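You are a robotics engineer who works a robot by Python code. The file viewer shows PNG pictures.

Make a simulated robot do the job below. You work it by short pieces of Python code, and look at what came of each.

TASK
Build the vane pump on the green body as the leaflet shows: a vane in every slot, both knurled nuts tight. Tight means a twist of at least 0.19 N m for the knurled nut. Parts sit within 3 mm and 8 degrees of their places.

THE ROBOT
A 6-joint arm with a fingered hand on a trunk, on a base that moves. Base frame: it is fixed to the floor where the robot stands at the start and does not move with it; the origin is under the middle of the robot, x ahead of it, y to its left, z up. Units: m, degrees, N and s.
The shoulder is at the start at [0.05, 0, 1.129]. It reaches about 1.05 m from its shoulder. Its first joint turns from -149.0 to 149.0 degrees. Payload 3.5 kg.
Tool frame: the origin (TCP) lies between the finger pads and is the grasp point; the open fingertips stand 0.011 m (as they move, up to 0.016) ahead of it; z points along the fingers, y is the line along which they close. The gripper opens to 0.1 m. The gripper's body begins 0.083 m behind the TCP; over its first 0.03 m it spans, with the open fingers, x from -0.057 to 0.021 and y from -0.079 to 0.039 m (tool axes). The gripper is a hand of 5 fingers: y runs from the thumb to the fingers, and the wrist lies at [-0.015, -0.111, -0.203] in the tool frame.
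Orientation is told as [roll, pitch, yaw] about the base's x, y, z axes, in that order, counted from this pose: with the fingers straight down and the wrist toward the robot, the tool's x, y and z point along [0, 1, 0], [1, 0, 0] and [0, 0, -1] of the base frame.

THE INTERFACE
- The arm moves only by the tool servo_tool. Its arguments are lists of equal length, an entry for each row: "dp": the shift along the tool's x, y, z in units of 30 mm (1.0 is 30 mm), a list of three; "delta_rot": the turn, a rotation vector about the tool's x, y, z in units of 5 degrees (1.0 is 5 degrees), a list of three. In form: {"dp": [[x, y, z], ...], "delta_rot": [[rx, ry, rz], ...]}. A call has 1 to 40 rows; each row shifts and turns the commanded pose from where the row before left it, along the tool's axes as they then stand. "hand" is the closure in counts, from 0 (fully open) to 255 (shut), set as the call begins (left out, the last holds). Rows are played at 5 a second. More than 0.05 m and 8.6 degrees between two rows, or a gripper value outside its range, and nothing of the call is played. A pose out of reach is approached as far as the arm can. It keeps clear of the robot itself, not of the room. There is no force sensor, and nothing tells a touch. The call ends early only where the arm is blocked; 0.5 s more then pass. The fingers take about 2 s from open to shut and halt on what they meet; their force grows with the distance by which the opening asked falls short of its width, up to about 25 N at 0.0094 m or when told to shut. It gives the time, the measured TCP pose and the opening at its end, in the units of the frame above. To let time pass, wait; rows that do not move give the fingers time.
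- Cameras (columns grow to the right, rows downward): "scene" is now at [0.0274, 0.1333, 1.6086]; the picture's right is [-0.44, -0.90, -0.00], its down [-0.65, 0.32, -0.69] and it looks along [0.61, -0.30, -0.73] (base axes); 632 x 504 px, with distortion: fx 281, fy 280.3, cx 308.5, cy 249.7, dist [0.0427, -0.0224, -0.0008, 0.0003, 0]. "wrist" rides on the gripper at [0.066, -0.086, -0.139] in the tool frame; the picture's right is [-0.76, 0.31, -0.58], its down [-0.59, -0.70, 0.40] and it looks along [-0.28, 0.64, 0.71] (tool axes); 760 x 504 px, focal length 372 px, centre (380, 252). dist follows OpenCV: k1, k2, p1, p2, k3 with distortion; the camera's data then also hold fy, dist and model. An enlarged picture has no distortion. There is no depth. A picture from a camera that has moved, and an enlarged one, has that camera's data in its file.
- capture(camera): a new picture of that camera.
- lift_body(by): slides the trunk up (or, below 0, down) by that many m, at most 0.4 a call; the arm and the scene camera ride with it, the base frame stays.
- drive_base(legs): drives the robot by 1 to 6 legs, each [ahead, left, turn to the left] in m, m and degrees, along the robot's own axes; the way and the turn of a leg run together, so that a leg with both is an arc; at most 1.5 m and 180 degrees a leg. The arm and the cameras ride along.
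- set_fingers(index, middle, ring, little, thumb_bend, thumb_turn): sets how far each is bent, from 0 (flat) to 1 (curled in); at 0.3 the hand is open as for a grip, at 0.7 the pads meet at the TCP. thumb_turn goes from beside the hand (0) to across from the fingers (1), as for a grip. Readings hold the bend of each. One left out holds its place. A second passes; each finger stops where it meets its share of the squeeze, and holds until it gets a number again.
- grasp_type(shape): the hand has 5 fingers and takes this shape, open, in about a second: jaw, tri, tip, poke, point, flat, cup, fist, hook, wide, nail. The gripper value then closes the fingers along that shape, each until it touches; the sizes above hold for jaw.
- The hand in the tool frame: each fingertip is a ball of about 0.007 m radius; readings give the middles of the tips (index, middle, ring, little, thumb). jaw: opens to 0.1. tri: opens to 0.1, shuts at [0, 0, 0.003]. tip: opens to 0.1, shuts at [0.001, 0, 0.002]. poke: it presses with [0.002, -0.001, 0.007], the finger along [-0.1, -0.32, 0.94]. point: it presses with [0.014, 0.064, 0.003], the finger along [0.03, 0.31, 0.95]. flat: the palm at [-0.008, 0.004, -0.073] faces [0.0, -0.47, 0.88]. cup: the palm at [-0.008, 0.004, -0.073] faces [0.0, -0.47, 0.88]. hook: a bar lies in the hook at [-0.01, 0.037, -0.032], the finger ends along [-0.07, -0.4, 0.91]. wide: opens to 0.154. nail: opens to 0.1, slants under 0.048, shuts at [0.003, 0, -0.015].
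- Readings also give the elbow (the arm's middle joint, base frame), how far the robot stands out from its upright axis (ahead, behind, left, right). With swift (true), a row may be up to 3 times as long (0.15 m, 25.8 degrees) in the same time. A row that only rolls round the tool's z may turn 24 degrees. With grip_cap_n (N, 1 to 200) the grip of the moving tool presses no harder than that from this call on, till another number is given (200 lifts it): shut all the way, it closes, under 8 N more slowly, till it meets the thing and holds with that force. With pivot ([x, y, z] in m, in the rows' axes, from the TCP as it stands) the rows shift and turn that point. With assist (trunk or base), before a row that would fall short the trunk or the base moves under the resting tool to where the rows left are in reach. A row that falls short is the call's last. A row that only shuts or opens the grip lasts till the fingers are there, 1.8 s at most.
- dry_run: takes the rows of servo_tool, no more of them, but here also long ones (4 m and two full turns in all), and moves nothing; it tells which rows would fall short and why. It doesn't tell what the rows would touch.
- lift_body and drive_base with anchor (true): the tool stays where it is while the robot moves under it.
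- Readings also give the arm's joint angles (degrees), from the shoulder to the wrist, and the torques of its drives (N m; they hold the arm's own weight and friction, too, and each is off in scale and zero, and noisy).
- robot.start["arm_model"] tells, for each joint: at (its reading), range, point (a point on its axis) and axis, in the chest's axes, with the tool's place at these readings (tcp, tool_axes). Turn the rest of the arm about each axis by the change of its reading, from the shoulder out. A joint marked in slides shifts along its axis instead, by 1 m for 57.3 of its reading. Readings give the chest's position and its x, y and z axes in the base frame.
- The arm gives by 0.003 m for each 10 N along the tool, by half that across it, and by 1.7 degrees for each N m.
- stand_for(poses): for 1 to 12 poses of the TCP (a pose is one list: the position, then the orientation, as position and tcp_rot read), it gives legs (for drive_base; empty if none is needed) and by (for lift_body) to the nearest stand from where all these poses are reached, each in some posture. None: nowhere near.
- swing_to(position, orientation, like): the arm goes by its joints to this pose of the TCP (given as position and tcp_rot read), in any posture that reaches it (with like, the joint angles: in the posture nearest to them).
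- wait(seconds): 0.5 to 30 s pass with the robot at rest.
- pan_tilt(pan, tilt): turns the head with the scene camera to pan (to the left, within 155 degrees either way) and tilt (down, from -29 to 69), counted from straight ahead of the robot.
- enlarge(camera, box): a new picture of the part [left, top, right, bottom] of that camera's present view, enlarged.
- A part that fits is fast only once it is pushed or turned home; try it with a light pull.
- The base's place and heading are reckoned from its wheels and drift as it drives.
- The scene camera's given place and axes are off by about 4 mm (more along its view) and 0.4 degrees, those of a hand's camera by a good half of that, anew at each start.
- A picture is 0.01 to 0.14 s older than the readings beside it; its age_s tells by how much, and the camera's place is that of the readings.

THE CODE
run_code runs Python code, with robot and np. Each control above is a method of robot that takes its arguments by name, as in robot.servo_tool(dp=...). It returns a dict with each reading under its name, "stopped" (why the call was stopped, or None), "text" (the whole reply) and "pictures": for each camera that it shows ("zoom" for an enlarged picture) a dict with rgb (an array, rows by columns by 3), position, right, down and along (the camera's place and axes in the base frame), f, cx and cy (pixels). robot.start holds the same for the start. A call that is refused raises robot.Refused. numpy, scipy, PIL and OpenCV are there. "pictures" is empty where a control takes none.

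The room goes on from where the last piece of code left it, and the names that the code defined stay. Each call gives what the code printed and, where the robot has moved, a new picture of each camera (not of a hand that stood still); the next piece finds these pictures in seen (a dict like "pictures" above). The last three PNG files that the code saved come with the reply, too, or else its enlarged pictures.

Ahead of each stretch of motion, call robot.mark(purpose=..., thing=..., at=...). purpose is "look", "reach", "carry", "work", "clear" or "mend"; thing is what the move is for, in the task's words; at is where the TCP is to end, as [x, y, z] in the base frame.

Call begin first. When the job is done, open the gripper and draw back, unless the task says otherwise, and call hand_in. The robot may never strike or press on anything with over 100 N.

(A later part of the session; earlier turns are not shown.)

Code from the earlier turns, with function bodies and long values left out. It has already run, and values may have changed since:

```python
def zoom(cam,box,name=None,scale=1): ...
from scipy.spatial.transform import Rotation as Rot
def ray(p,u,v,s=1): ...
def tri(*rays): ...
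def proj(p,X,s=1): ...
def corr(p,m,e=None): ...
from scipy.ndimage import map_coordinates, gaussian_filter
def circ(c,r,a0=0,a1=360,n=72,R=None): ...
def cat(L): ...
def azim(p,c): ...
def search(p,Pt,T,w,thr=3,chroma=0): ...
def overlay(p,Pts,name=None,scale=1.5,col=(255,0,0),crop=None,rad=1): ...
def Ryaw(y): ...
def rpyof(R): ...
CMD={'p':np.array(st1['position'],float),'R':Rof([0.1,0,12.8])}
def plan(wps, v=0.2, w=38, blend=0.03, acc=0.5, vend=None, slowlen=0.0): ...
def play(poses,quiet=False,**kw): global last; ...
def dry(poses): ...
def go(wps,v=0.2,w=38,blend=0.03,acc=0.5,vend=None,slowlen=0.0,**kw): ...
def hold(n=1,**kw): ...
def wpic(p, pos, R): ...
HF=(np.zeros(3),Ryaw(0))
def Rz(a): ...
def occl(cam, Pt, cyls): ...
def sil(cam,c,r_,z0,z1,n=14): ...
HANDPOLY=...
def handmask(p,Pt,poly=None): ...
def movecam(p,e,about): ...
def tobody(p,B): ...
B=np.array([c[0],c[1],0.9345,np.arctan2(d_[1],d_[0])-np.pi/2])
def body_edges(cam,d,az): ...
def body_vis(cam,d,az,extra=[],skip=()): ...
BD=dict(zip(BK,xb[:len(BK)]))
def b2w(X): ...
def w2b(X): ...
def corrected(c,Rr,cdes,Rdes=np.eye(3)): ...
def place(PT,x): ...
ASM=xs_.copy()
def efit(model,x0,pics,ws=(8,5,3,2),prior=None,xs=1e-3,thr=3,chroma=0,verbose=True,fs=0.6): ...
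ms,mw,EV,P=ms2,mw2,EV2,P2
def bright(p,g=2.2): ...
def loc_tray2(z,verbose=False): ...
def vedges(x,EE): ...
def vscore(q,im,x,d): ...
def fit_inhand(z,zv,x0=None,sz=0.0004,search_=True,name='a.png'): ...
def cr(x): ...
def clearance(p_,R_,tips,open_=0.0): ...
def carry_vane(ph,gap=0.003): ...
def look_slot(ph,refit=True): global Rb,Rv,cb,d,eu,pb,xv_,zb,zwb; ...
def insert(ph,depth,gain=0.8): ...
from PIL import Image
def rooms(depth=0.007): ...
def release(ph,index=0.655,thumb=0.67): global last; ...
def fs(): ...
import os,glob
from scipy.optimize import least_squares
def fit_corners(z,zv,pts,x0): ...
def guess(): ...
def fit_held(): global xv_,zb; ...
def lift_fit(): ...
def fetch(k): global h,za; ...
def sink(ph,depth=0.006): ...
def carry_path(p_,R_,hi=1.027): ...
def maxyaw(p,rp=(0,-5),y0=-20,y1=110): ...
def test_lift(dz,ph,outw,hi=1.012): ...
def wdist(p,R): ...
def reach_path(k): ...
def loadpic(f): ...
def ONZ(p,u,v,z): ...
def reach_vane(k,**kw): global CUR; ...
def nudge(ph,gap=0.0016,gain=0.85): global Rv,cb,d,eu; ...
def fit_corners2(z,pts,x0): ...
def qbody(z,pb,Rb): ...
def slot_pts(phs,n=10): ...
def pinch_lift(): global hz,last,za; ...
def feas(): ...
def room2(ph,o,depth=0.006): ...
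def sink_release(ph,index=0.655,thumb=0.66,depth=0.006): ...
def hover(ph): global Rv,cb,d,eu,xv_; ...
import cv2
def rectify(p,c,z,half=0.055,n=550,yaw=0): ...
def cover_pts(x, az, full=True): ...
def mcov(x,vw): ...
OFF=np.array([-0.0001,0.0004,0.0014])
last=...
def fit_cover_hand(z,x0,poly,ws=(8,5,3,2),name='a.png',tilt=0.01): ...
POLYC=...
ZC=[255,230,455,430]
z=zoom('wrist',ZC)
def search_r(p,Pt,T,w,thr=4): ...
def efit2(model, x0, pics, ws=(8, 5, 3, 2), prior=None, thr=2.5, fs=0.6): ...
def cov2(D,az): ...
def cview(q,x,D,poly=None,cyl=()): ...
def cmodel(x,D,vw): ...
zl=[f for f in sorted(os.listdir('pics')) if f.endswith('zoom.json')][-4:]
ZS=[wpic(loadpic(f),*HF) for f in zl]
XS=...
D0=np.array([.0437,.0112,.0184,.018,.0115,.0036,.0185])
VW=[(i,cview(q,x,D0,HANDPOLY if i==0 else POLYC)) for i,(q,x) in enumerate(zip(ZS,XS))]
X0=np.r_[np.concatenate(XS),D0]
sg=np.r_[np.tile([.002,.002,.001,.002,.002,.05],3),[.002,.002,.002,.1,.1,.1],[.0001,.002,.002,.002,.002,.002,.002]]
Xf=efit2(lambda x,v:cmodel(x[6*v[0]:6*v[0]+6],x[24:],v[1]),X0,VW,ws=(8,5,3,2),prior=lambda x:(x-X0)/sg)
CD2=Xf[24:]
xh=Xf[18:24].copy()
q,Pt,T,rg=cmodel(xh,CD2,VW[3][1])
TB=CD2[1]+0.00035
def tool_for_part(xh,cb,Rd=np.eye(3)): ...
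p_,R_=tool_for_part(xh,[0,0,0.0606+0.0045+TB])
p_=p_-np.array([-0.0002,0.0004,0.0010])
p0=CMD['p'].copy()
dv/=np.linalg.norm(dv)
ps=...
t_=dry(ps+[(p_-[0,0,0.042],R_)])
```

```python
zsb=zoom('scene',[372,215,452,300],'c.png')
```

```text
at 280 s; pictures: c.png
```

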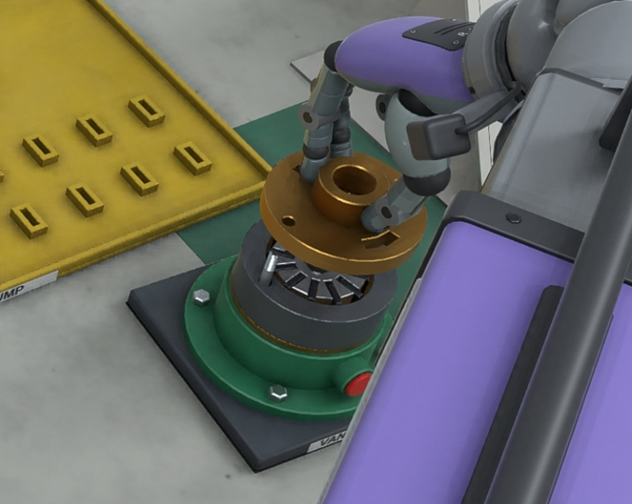

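```python
def inpoly(q,Pt,polys):
    uv=np.atleast_2d(proj(q,Pt)); m=np.zeros(len(Pt),bool)
    for pl in polys:
        pl=np.array(pl,np.float32); m|=np.array([cv2.pointPolygonTest(pl,(float(a),float(b)),False)>=0 for a,b in uv])
    return m
def ring_edges(cam):
    az=azim({'position':cam},np.zeros(3)); c=np.r_[ASM[7:9],0]
    return cat([circ(c+[0,0,ASM[9]],ASM[11],az-130,az+130,n=60)])
def fixed_pts(q,ex,ring=True):
    cam=np.array(q['position']); az=azim(q,np.zeros(3)); Pb,Tb=body_edges(cam,BD,az); vb=body_vis(cam,BD,az,[(0,0,.0455,0,.0265)]+ex,skip=('plate',))
    Pt,T=Pb[vb],Tb[vb]
    if ring:
        Pr,Tr=ring_edges(cam); vr=~occl(cam,Pr,ex+[(0,.0375,.004,.027,.051),(0,-.0375,.004,.027,.051)]); Pt,T=np.r_[Pt,Pr[vr]],np.r_[T,Tr[vr]]
    return Pt,T
def scene_poly(zs,box_pts):
    # polygon given in full scene-picture pixels -> this zoom's pixels
    full=seen['scene']; out=[]
    for u,v in box_pts:
        o,dr=ray(full,u,v); out.append(proj(zs,o+dr))
    return np.array(out)
def joint_cover(zw_body,zw_part,zs,spolys,xh0,sx0=None):
    p0=w2b(CMD['p']+OFF); Rb0=Rz(-B[3])@CMD['R']@Ryaw(0).T
    def hand(x): return p0+x[:3],Rot.from_rotvec(x[3:6]).as_matrix()@Rb0
    def part(x):
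        pb,Rb=hand(x); return np.r_[pb+Rb@x[6:9],Rot.from_matrix(Rb@Rot.from_euler('xyz',x[9:12]).as_matrix()).as_euler('xyz')]
    qs0=tobody(corr(zs,ms),B)
    X0=np.r_[np.zeros(6),xh0,np.zeros(6)]; x=X0.copy()
    if sx0 is not None: x[12:]=sx0
    for it,ws in enumerate(((9,6,4),(3,2))):
        c=part(x); ex=[(c[0],c[1],.0455,c[2]-TB-.001,c[2]+.001),(c[0],c[1],.02,c[2],c[2]+.019)]
        qb=qbody(zw_body,*hand(x)); Pw,Tw=fixed_pts(qb,ex); mk=handmask(qb,Pw,POLYC); Pw,Tw=Pw[mk],Tw[mk]
        vp=cview(wpic(zw_part,*HF),x[6:12],CD2,POLYC)
        qs=movecam(qs0,x[12:],np.zeros(3)); Ps,Ts=fixed_pts(qs,ex); mk=~inpoly(qs,Ps,spolys); Ps,Ts=Ps[mk],Ts[mk]
        _,az,mk=cview(qs,c,CD2); Pc,Tc,rg=cov2(CD2,az); mk&=~inpoly(qs,place((Pc,Tc),c)[0],spolys); Pc,Tc,rgc=Pc[mk],Tc[mk],rg[mk]
        def model(x,k):
            if k==0: return qbody(zw_body,*hand(x)),Pw,Tw,np.zeros(len(Pw),bool)
            if k==1: return cmodel(x[6:12],CD2,vp)
            q=movecam(qs0,x[12:],np.zeros(3))
            if k==2: return q,Ps,Ts,np.zeros(len(Ps),bool)
            return (q,*place((Pc,Tc),part(x)),rgc)
        x=efit2(model,x,[0,1,2,3],ws=ws,prior=lambda x:(x-X0)/np.array([.0012]*3+[.004]*3+[.002]*3+[.04]*3+[.0015]*3+[.003]*3))
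    c=part(x); joint_cover.x=x; joint_cover.hand=hand(x)
    print('n',efit.n,'med %.2f'%efit.med,'hand off',((b2w(hand(x)[0])-CMD['p'])*1e3).round(2),'in hand',(x[6:9]*1e3).round(2),np.degrees(x[9:12]).round(2),'scene',(x[12:]*1e3).round(1))
    Rc=Rot.from_euler('xyz',c[3:]).as_matrix()
    print('cover',(c[:3]*1e3).round(2),np.degrees(c[3:]).round(2),'bottom centre',((c[:3]+Rc@[0,0,-TB])*1e3).round(2),'holes',[((c[:3]+Rc@[0,s*.0375,-TB]-[0,s*.0375,0])*1e3).round(2) for s in(1,-1)])
    q,Pt,_,_=model(x,0); overlay(bright(q),[Pt,place(cmodel(x[6:12],CD2,vp)[1:3],np.r_[hand(x)[0],Rot.from_matrix(hand(x)[1]).as_euler('xyz')])[0]],'a.png',scale=1.5)
    overlay(bright(model(x,2)[0]),[Ps,model(x,3)[1]],'b.png',scale=1.8)
    return c,x[6:12].copy()
ARM=[[440,205],[425,260],[385,330],[312,504],[632,504],[632,0],[440,0]]
sp=[ARM,[[295,60],[295,175],[312,188],[335,170],[356,160],[356,60]],[[356,210],[365,238],[395,235],[450,190],[450,100],[385,100],[395,175]]]
zwb=zoom('wrist',[90,235,400,504]); zwp=zoom('wrist',ZC)
c,xh=joint_cover(zwb,zwp,zsb,sp,xh)
```

```text
n [150, 98, 137, 141] med 0.21 hand off [-0.72 -0.54  1.33] in hand [  0.26   0.61 -15.53] [ 1.08 -0.23  0.89] scene [ 0.8 -0.4  0.3 -2.  -1.4  1.3]
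cover [-0.83 -0.86 77.57] [-0.43  0.28 -0.26] bottom centre [-0.9  -0.96 65.12] holes [array([-0.73, -0.96, 64.84]), array([-1.06, -0.96, 65.4 ])]
at 280 s; pictures: a.png, b.png
```

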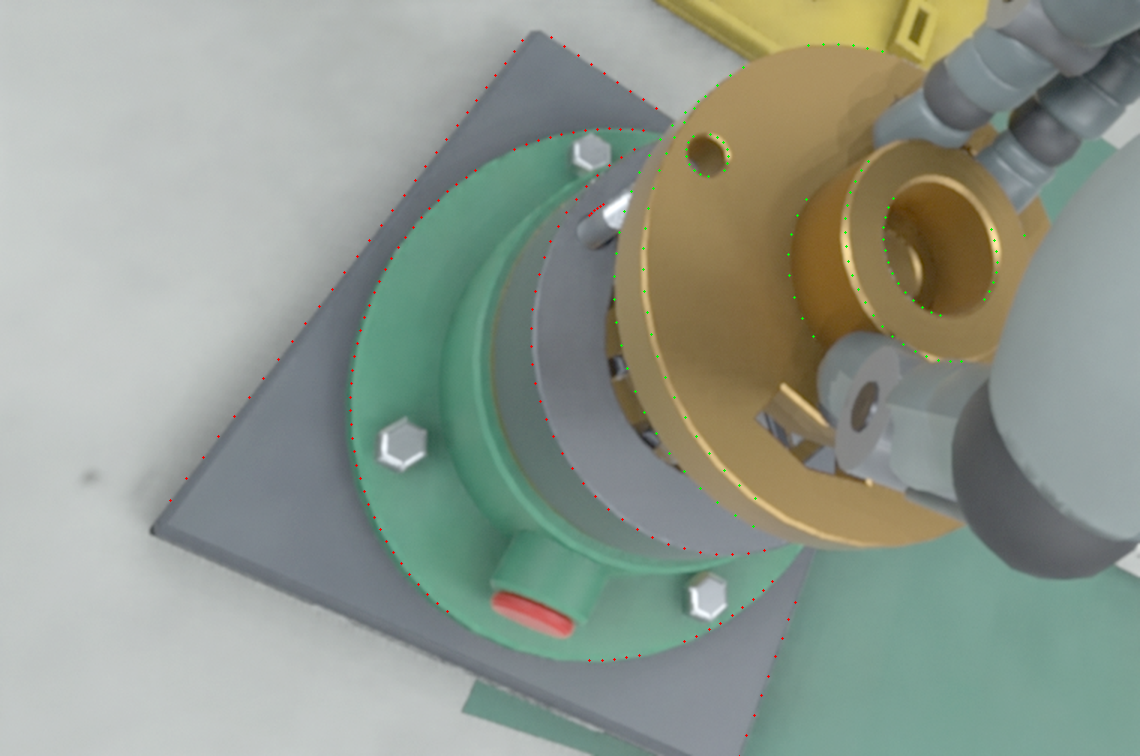

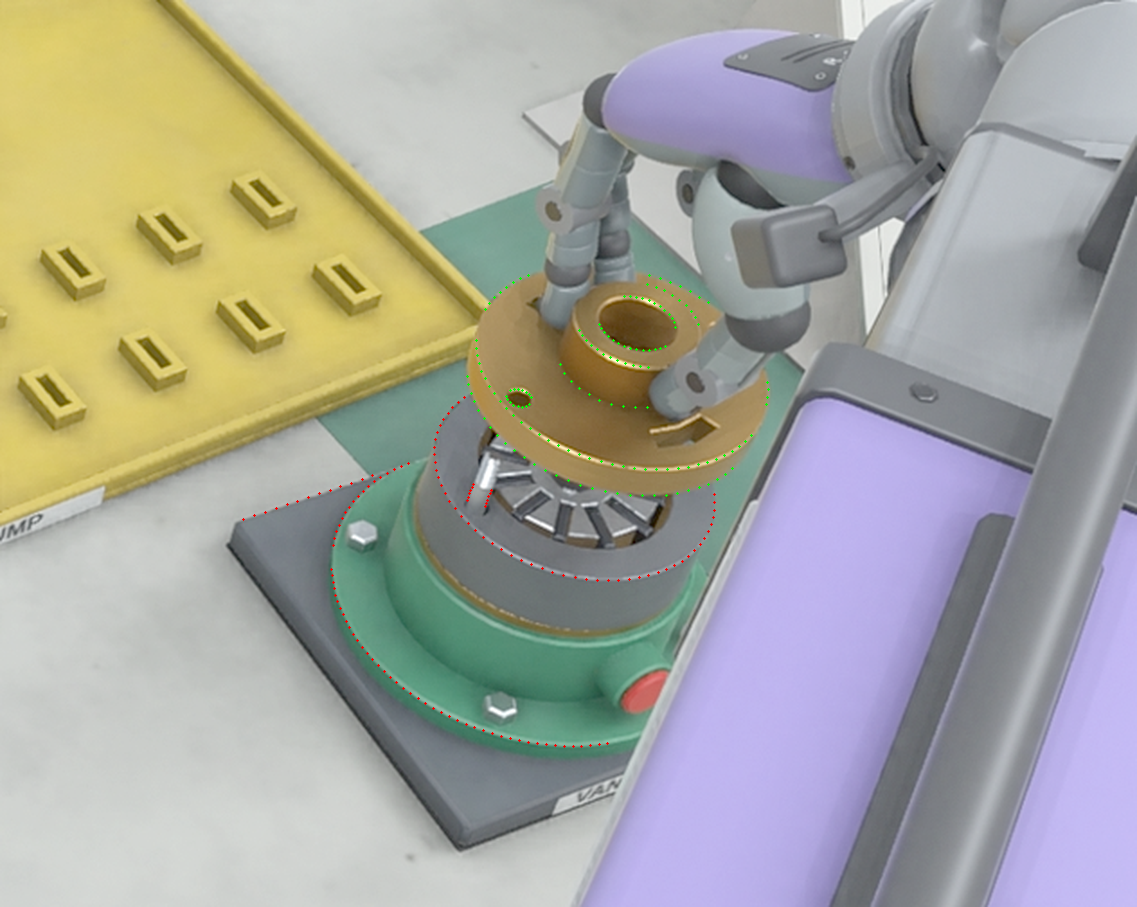

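```python
p1=CMD['p']+Rz(B[3])@np.array([0.0007,0.0007,0])
play([(p1-[0,0,dz],CMD['R']) for dz in (0.0015,0.003,0.0042,0.0054,0.0068,0.0085,0.0105,0.0122)]); print(last['fingertips'])
def remeasure_cover(dzpix=0):
    global c,xh,zsb
    zsb=zoom('scene',[372,215,452,300]); zwb=zoom('wrist',[90,235,400,504]); zwp=zoom('wrist',ZC)
    sp2=[np.array(sp[0])+[0,dzpix]]+[np.array(s_)+[0,dzpix] for s_ in sp[1:]]
    c,xh=joint_cover(zwb,zwp,zsb,sp2,xh,joint_cover.x[12:])
remeasure_cover(17)
```

```text
t=282.4 rows=8 pos=[0.6526, -0.196, 1.0137] rot=[-1.4, 0.6, 7.8] err_mm=[-1.1 -0.6  0.3] err_deg=[-0.18  0.15 -0.1 ] w=0.027 stop=None
   q=[57.9, 90.9, 0.0, 4.0, 29.8, -68.9, -58.9] tq=[0.23, 26.61, 0.3, -0.13, 1.18, 1.02, 0.03] chestz=1.2107
[[0.0092, 0.0226, 0.0033], [-0.0088, 0.0216, 0.0023], [-0.0229, -0.0191, -0.0549], [-0.0326, -0.017, -0.0632], [0.0003, -0.0215, 0.0031]]
n [141, 100, 134, 140] med 0.22 hand off [-0.6  -0.15  1.34] in hand [  0.17   0.68 -15.7 ] [ 1.21 -0.67  0.64] scene [ 0.7 -0.3  0.5 -2.5 -0.9  1.1]
cover [-0.04  0.27 65.2 ] [-0.32 -0.15 -0.47] bottom centre [-0.01  0.2  52.75] holes [array([ 0.3 ,  0.2 , 52.54]), array([-0.32,  0.2 , 52.96])]
at 282 s; pictures: scene, wrist, a.png, b.png
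```

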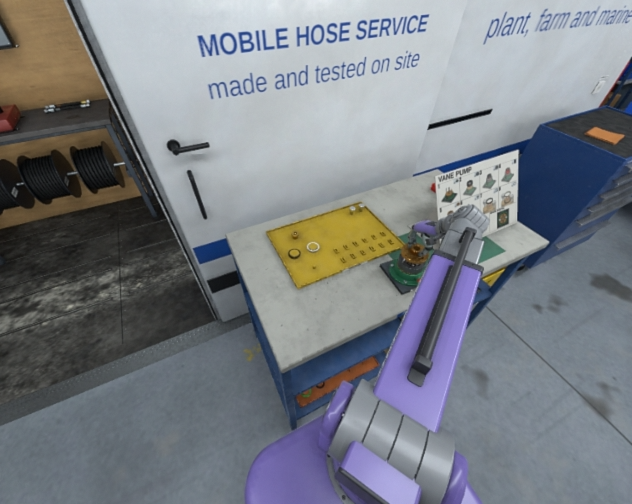

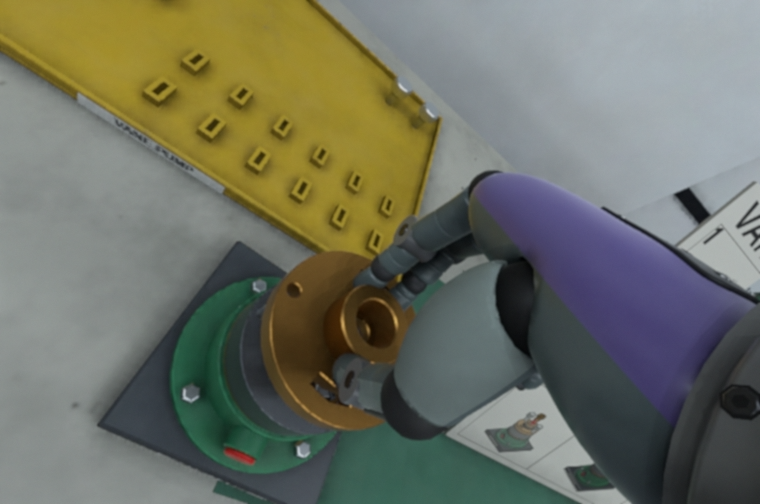

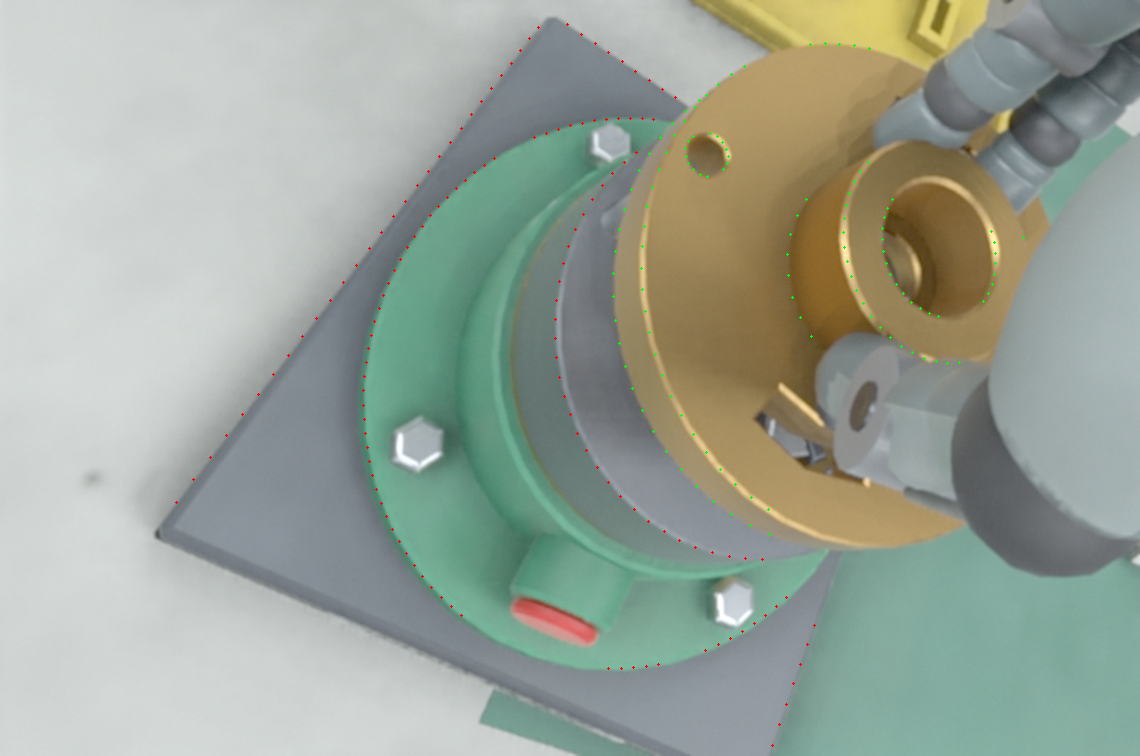

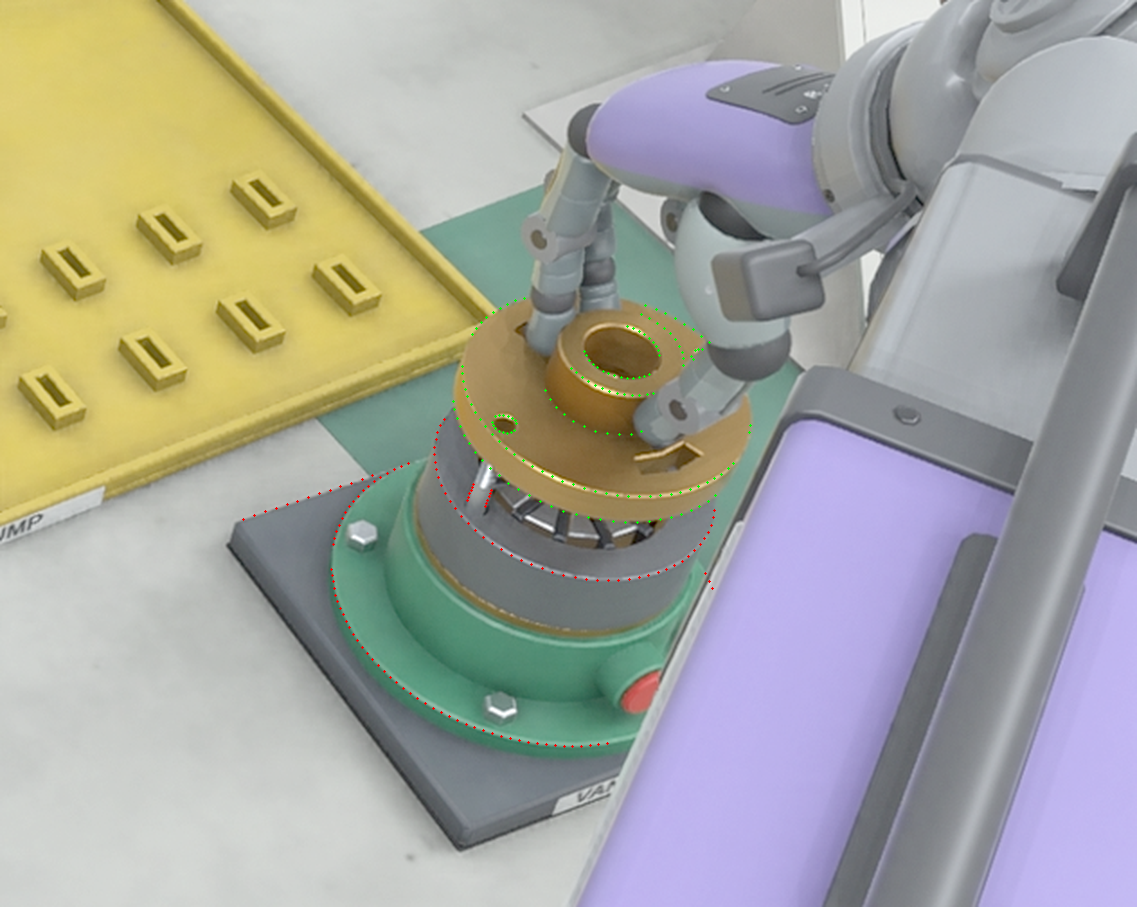

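```python
R1=Rz(np.radians(0.42))@CMD['R']; p1=CMD['p']+Rz(B[3])@np.array([0,-0.0001,0])
play([(p1-[0,0,dz],R1) for dz in (0.0013,0.0025,0.0037,0.005,0.007,0.009)]); print(last['fingertips'])
remeasure_cover(30)
```

```text
t=283.9 rows=6 pos=[0.6517, -0.1972, 1.0045] rot=[-1.3, 0.7, 8.4] err_mm=[-2.  -1.7  0.1] err_deg=[-0.09  0.27  0.08] w=0.0262 stop=None
   q=[58.0, 90.0, 0.0, 4.0, 30.1, -68.4, -60.0] tq=[0.46, 25.93, 0.54, -1.37, 1.26, 0.82, -0.05] chestz=1.2107
[[0.0099, 0.0209, 0.0041], [-0.0077, 0.021, 0.003], [-0.0229, -0.0191, -0.0549], [-0.0326, -0.017, -0.0632], [0.0014, -0.0224, 0.0025]]
n [135, 100, 127, 135] med 0.22 hand off [-0.58 -0.35  1.28] in hand [  0.06   1.04 -15.87] [ 0.16 -0.77 -0.08] scene [ 0.7 -0.4  0.2 -2.  -1.1  0.7]
cover [-0.16  0.33 55.96] [-1.37 -0.28 -0.69] bottom centre [-0.11  0.03 43.52] holes [array([ 0.35,  0.01, 42.62]), array([-0.56,  0.04, 44.41])]
at 284 s; pictures: scene, wrist, a.png, b.png
```

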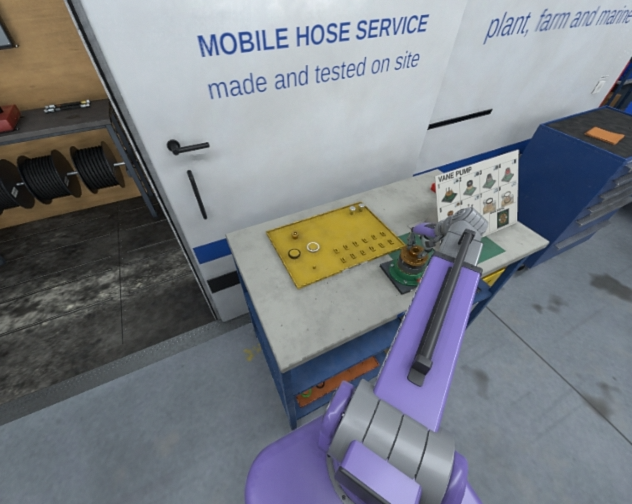

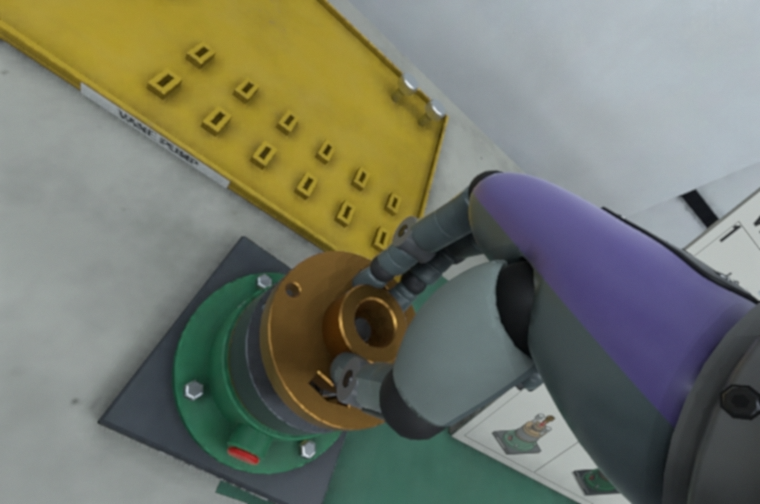

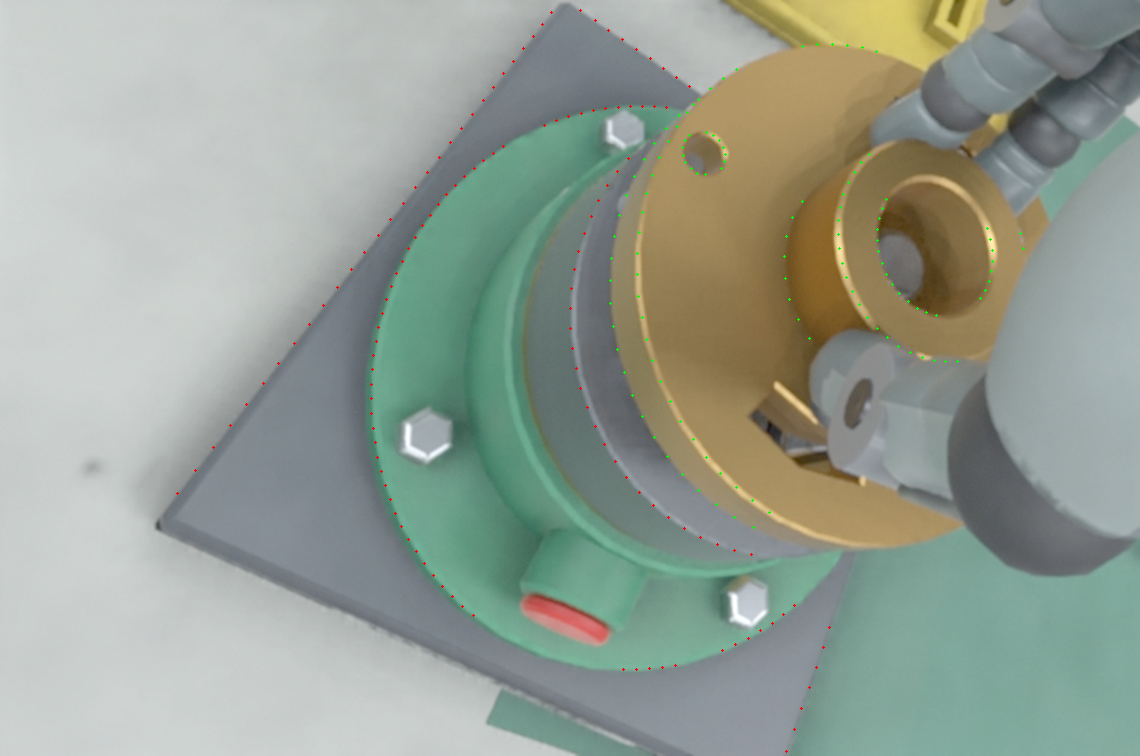

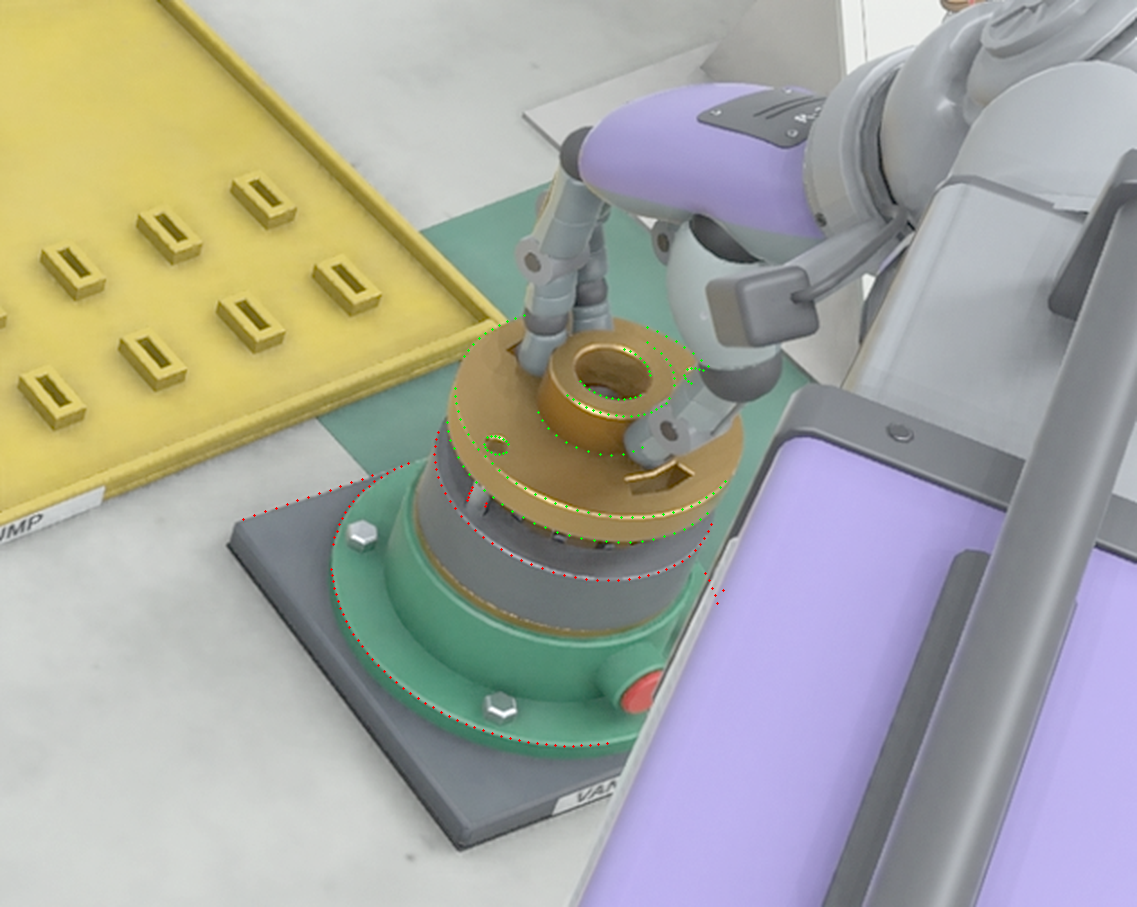

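```python
Rc=Rot.from_euler('xyz',c[3:]).as_matrix(); p1,R1=corrected(c[:3],Rc,np.r_[-0.0001,0.0001,c[2]],Rot.from_euler('xyz',[-0.3,-0.1,-0.4],degrees=True).as_matrix())
play([(p1-[0,0,dz],R1) for dz in (0.002,0.0045,0.0075,0.0105,0.013,0.015,0.0166,0.018)]); print(last['fingertips'])
remeasure_cover(55)
```

```text
t=285.9 rows=8 pos=[0.6534, -0.1967, 0.9879] rot=[-0.2, 0.6, 8.4] err_mm=[-0.5 -0.7  1.5] err_deg=[-0.02 -0.01 -0.22] w=0.0262 stop=None
   q=[58.3, 88.2, 0.0, 4.2, 31.0, -67.8, -60.8] tq=[-0.06, 25.28, 0.36, -2.17, 1.13, 0.68, 0.05] chestz=1.2107
[[0.0099, 0.0209, 0.0041], [-0.0075, 0.0223, 0.0023], [-0.0229, -0.0191, -0.0549], [-0.0326, -0.017, -0.0632], [0.0014, -0.0224, 0.0025]]
n [109, 97, 91, 126] med 0.22 hand off [-1.   -0.28  1.65] in hand [  0.16   0.86 -16.08] [ 0.01 -0.82 -1.51] scene [ 0.7 -0.2  0.5 -2.4 -0.4  1. ]
cover [-0.38  0.12 38.14] [-0.33 -0.29 -2.06] bottom centre [-0.32  0.05 25.69] holes [array([ 1.03,  0.02, 25.48]), array([-1.66,  0.07, 25.91])]
at 286 s; pictures: scene, wrist, a.png, b.png
```

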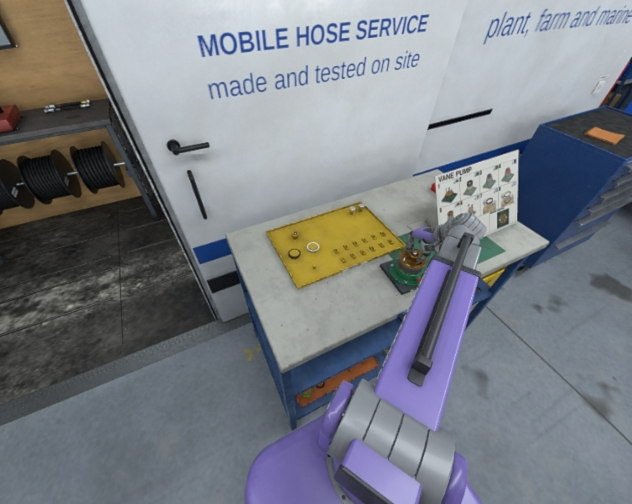

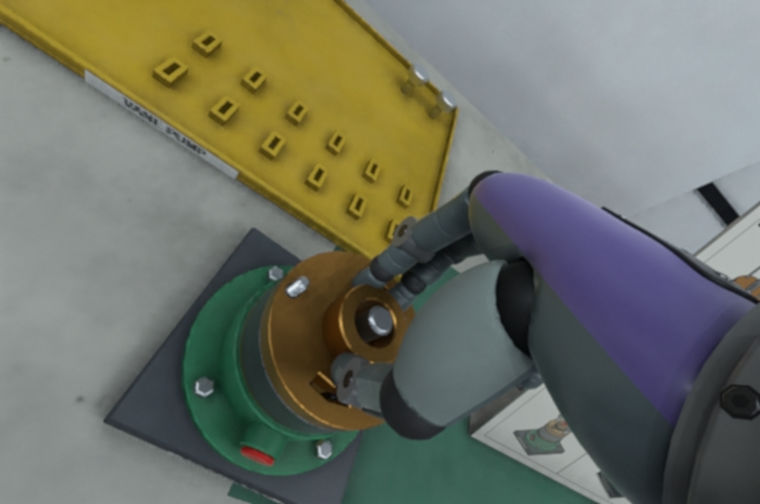

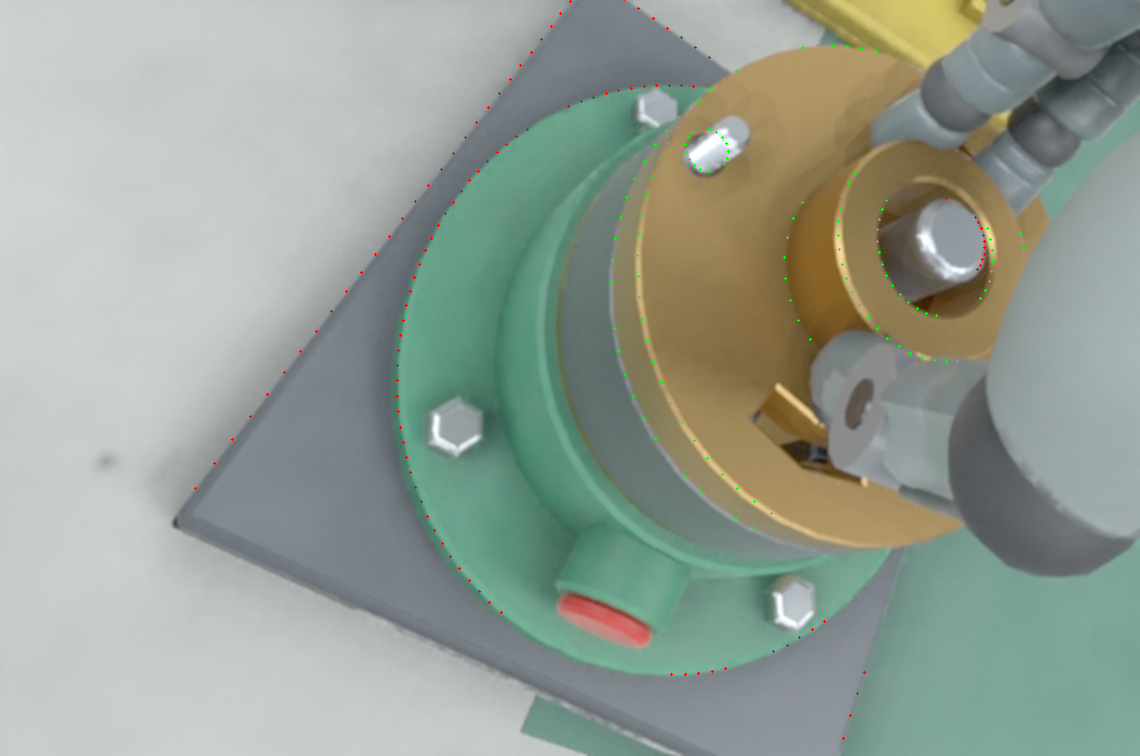

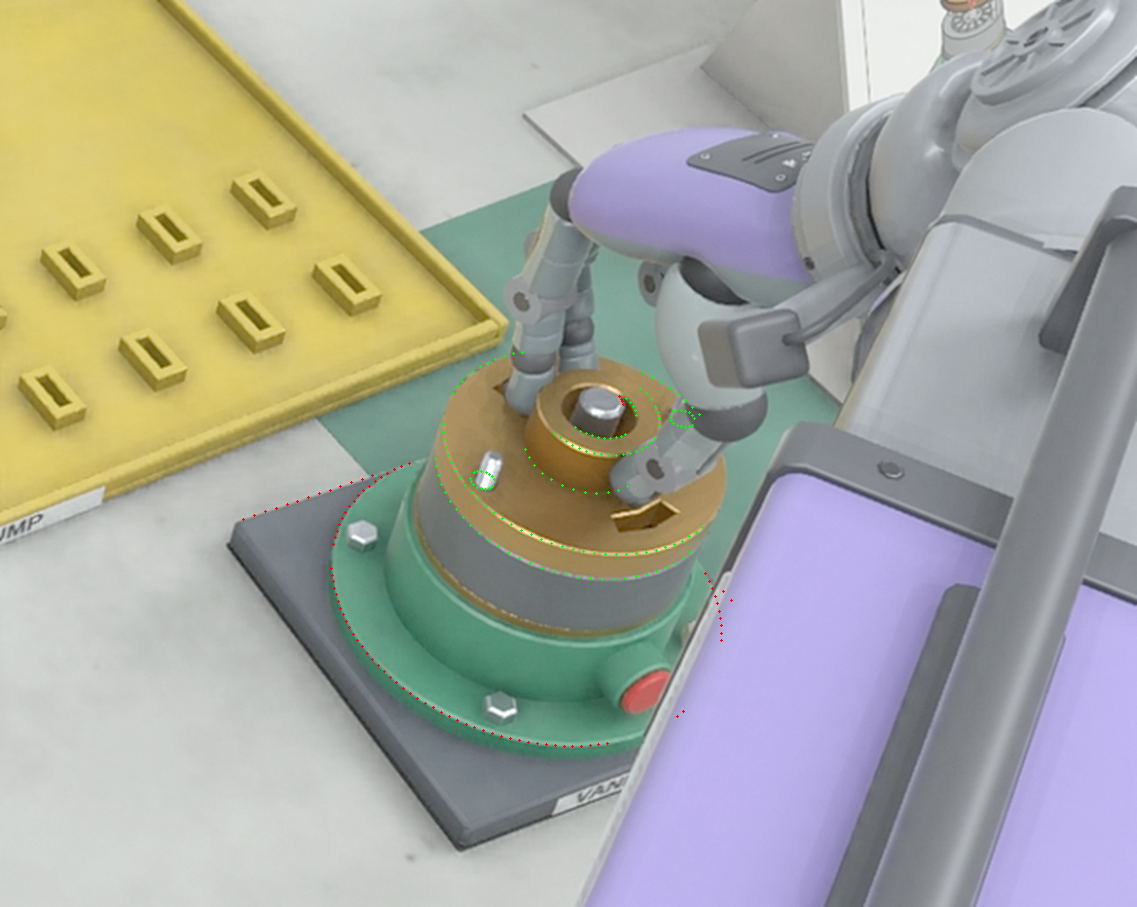

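```python
play([(CMD['p']-[0,0,0.0012],CMD['R'])]); print(last['joint torques'])
robot.mark(purpose='clear',thing='bronze cover',at=list(CMD['p']))
hold(1,hand=120); print(last['fingertips'])
xh[5]=0
remeasure_cover(56)
```

```text
t=286.3 rows=1 pos=[0.6534, -0.1968, 0.9878] rot=[-0.2, 0.6, 8.5] err_mm=[-0.5 -0.8  2.6] err_deg=[-0.02 -0.01 -0.12] w=0.0262 stop=None
   q=[58.3, 88.2, 0.0, 4.2, 31.0, -67.9, -60.8] tq=[0.68, 24.35, 0.63, -1.34, 1.06, 0.56, 0.0] chestz=1.2107
[0.68, 24.35, 0.63, -1.34, 1.06, 0.56, 0.0]
t=288.1 rows=1 pos=[0.6521, -0.1966, 0.9864] rot=[-0.2, 0.6, 8.4] err_mm=[-1.8 -0.6  1.2] err_deg=[-0.02 -0.01 -0.22] w=0.0553 stop=None
   q=[58.2, 88.1, 0.0, 4.2, 31.0, -67.7, -60.7] tq=[0.25, 21.28, 0.57, -1.23, 0.61, 0.51, -0.07] chestz=1.2107
[[0.0094, 0.0336, 0.0042], [-0.0092, 0.0346, 0.0038], [-0.0233, -0.0172, -0.0426], [-0.0324, -0.0164, -0.051], [-0.0003, -0.0345, 0.0032]]
n [105, 98, 90, 134] med 0.20 hand off [-1.42  0.66  1.81] in hand [  0.5    0.23 -15.27] [ 0.58 -0.77 -1.47] scene [ 0.9 -0.5  0.1 -1.9 -0.6  0.5]
cover [-0.32  0.46 37.9 ] [ 0.16 -0.16 -2.04] bottom centre [-0.29  0.5  25.45] holes [array([ 1.05,  0.48, 25.56]), array([-1.62,  0.52, 25.34])]
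at 288 s; pictures: scene, wrist, a.png, b.png
```

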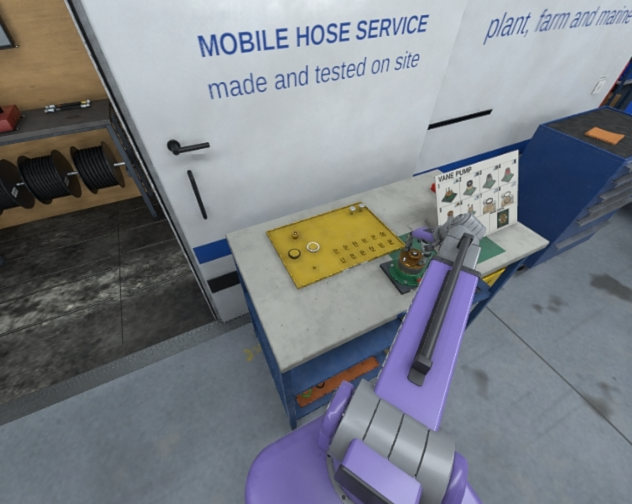

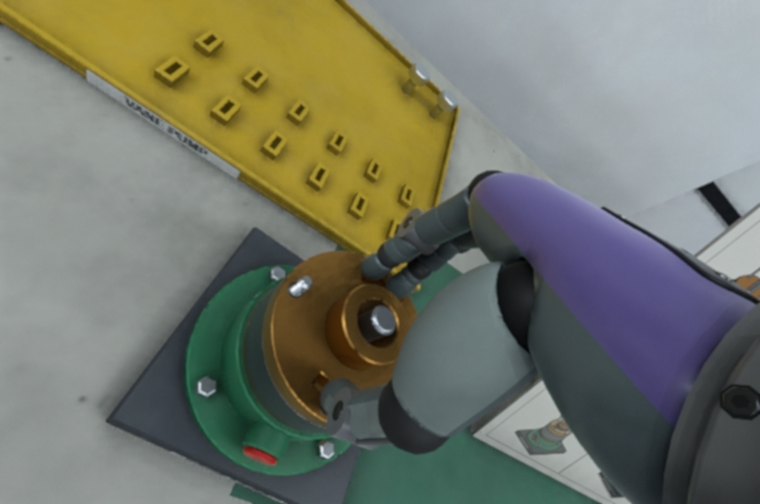

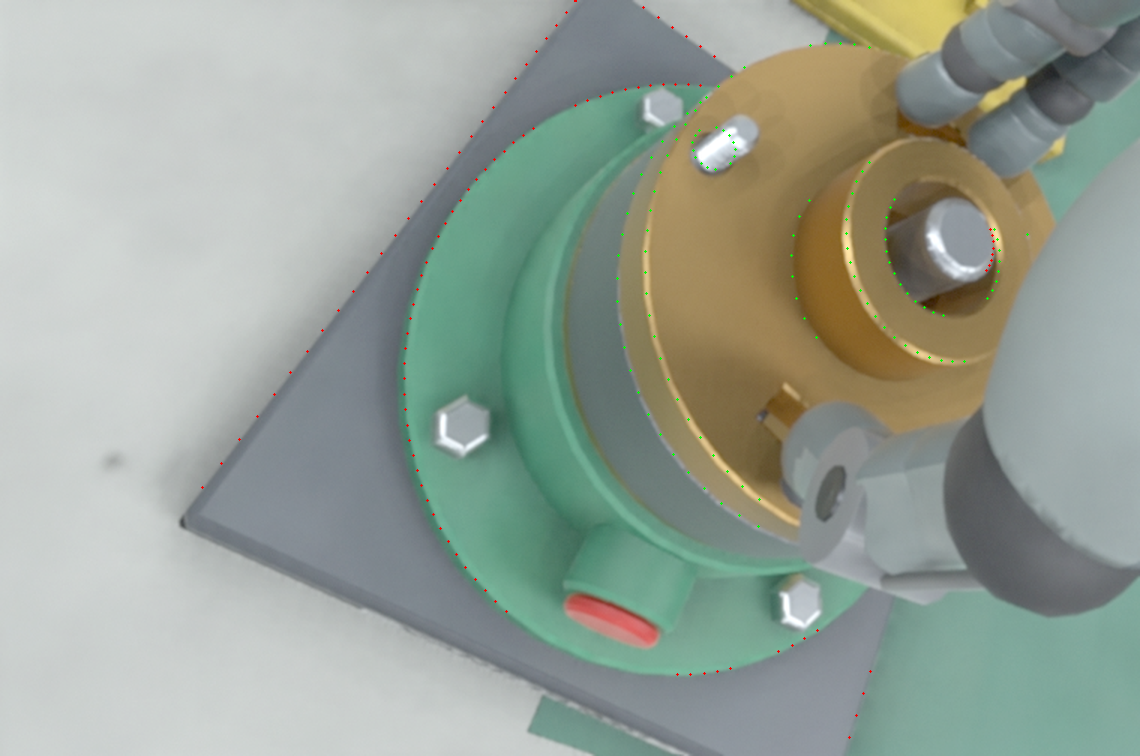

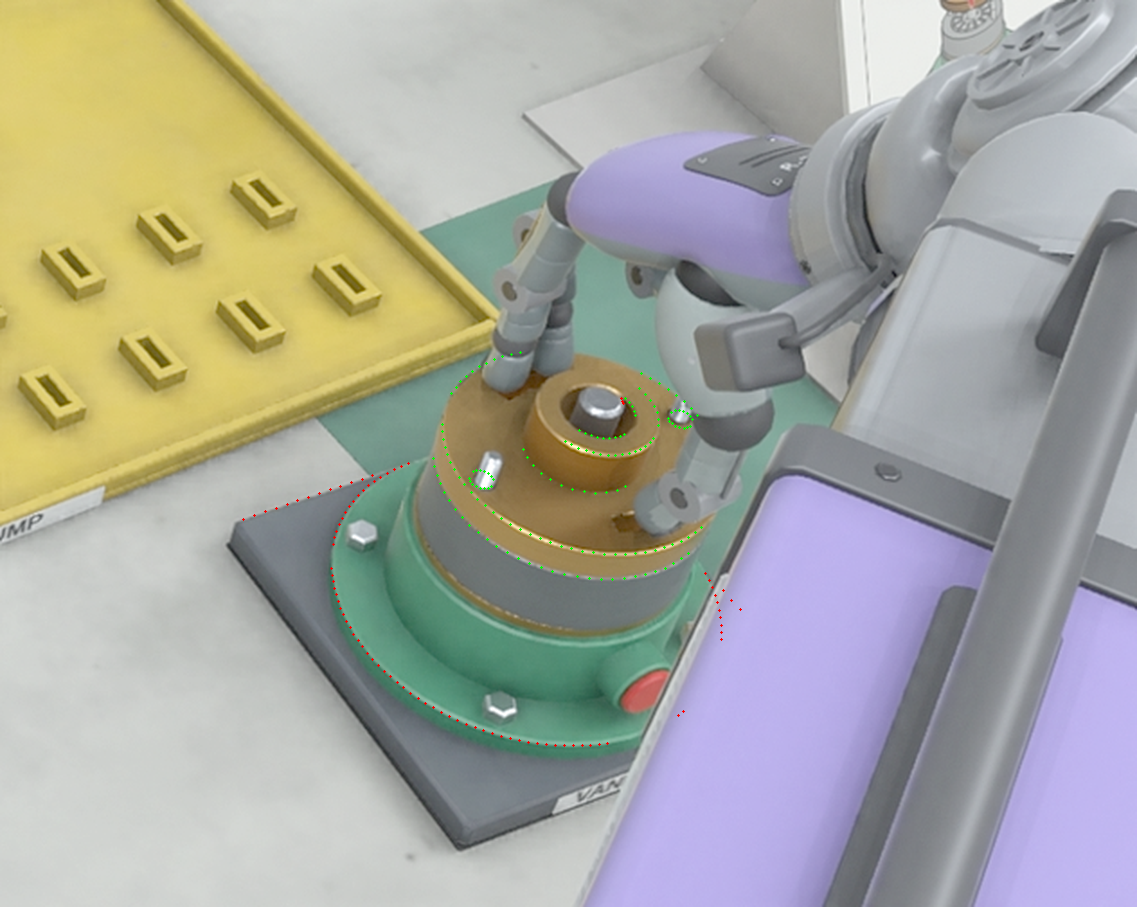

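```python
ZCOV=0.0382
zs_n=zoom('scene',[343,197,375,222],'a.png'); zw_n=zoom('wrist',[390,55,470,130],'b.png'); zst=zoom('wrist',[275,265,325,305],'c.png')
```

```text
at 288 s; pictures: a.png, b.png, c.png
```

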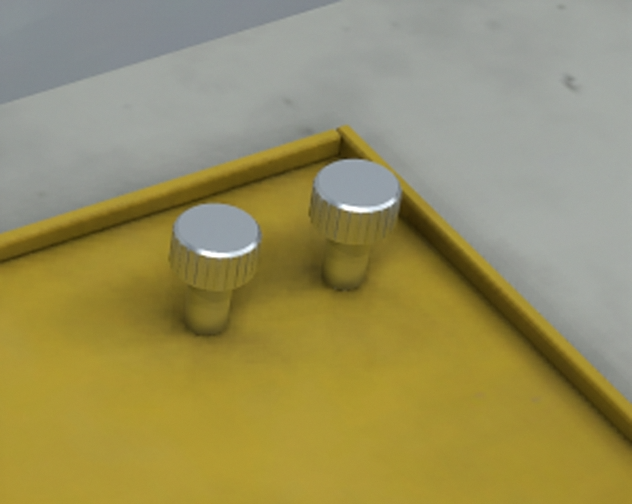

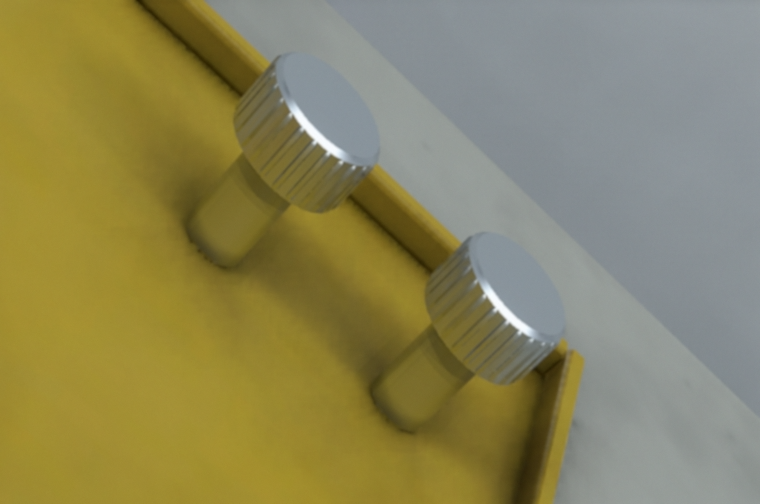

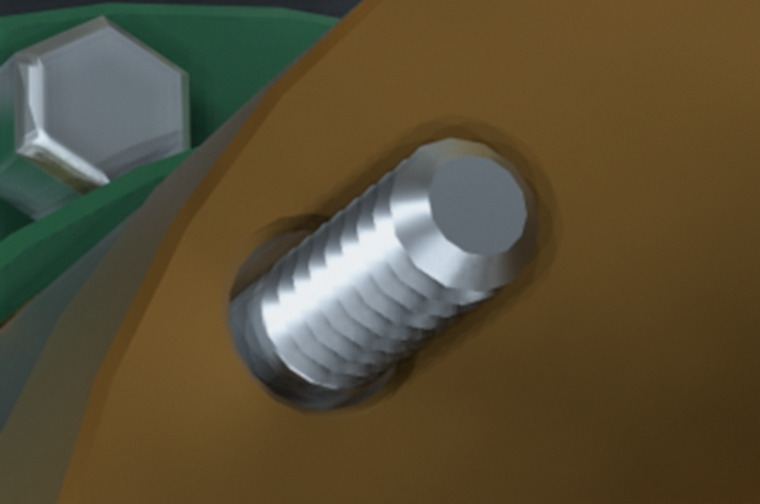

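```python
def nut_pts(D,cl):
    rh,hh,rs,H=D; az=np.degrees(np.arctan2(cl[1],cl[0]))
    L=[(circ([0,0,0],rh-.0003,az+95,az+265,n=20),0),(circ([0,0,0],rh-.0003,az-60,az+60,n=14),1),(circ([0,0,-hh],rh,az-80,az+80,n=18),0),(sil(cl,[0,0],rh,-hh+.001,-.001,n=6),0),
       (sil(cl,[0,0],rs,-H+.001,-hh-.002,n=10),0),(circ([0,0,-H],rs,az-70,az+70,n=8),0)]
    Pt,T=cat([l[0] for l in L]); return Pt,T,np.concatenate([np.full(len(l[0][0]),bool(l[1])) for l in L])
def nview(q,x,D,poly=None,extra=None):
    cl=Rot.from_euler('xyz',x[3:6]).as_matrix().T@(np.array(q['position'])-x[:3]); Pt,T,rg=nut_pts(D,cl)
    mk=~occl(cl,Pt,[(0,0,D[0]+0.0005,-D[1]+0.0002,-0.0003)])|(Pt[:,2]>-D[1]-0.0005)
    if poly is not None: mk&=handmask(q,place((Pt,T),x)[0],poly)
    if extra is not None: mk&=extra(place((Pt,T),x)[0])
    return q,cl,mk
def nmodel(x,D,vw):
    q,cl,mk=vw; Pt,T,rg=nut_pts(D,cl); return (q,*place((Pt[mk],T[mk]),x),rg[mk])
pb,Rb=joint_cover.hand; qn=wpic(zw_n,b2w(pb),Rz(B[3])@Rb@Ryaw(0))
qsn=corr(zs_n,ms)
NP=[qn,qsn,corr(loadpic('494_wrist.json'),mw),corr(loadpic('523_wrist.json'),mw)]
ND0=np.array([.0115,.0115,.0055,.0335]); N0=[np.r_[tri([(qn,(325,110)),(qsn,(217,231))]) if False else P['nutL'],0,0,0],np.r_[P['nutR'],0,0,0]]
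def tri2(obs):
    A=np.zeros((3,3));b=np.zeros(3)
    for p,uv in obs:
        o,dv=ray(p,*uv); dv=dv/np.linalg.norm(dv); M=np.eye(3)-np.outer(dv,dv); A+=M; b+=M@o
    return np.linalg.solve(A,b)
N0=[np.r_[tri2([(qn,(327,111)),(qsn,(217,231))]),0,0,0],np.r_[tri2([(qn,(517,288)),(qsn,(356,186))]),0,0,0]]; print(N0)
VW=[(i,k,nview(q,N0[k],ND0)) for i,q in enumerate(NP) for k in (0,1)]
X0=np.r_[N0[0][:2],N0[1][:2],N0[0][2],ND0,np.zeros(12)]
def mn(x,v):
    i,k,(q,cl,mk)=v; q=dict(q); q['position']=np.array(q['position'])+x[9+3*i:12+3*i]
    return nmodel(np.r_[x[2*k:2*k+2],x[4],0,0,0],x[5:9],(q,cl,mk))
XN=efit2(mn,X0,VW,ws=(10,6,4,3),prior=lambda x:x[9:]/0.0008,thr=1.5); print(efit.n,efit.med,(XN*1e3).round(1))
ND=XN[5:9].copy(); NUT={'L':np.r_[XN[:2],XN[4]],'R':np.r_[XN[2:4],XN[4]]}
overlay(mn(XN,VW[0])[0],[mn(XN,VW[0])[1],mn(XN,VW[1])[1]],'a.png',scale=1.5); overlay(mn(XN,VW[2])[0],[mn(XN,VW[2])[1],mn(XN,VW[3])[1]],'b.png',scale=1.5)
# wall
s0=robot.start['pictures']['scene']; Image.fromarray(s0['rgb']).save('c.png')
```

```text
[array([ 1.0151, -0.1124,  0.9183,  0.    ,  0.    ,  0.    ]), array([ 1.0257, -0.1588,  0.9184,  0.    ,  0.    ,  0.    ])]
[79, 81, 82, 78, 26, 73, 71, 63] 0.40375193399164294 [1018.  -112.7 1028.7 -159.5  918.4   12.4   12.7    6.4   34.8    0.4   -0.4    0.1    1.1    0.6    1.2   -1.    -0.5   -0.3   -0.5    0.3   -1. ]
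at 288 s; pictures: a.png, b.png, c.png
```

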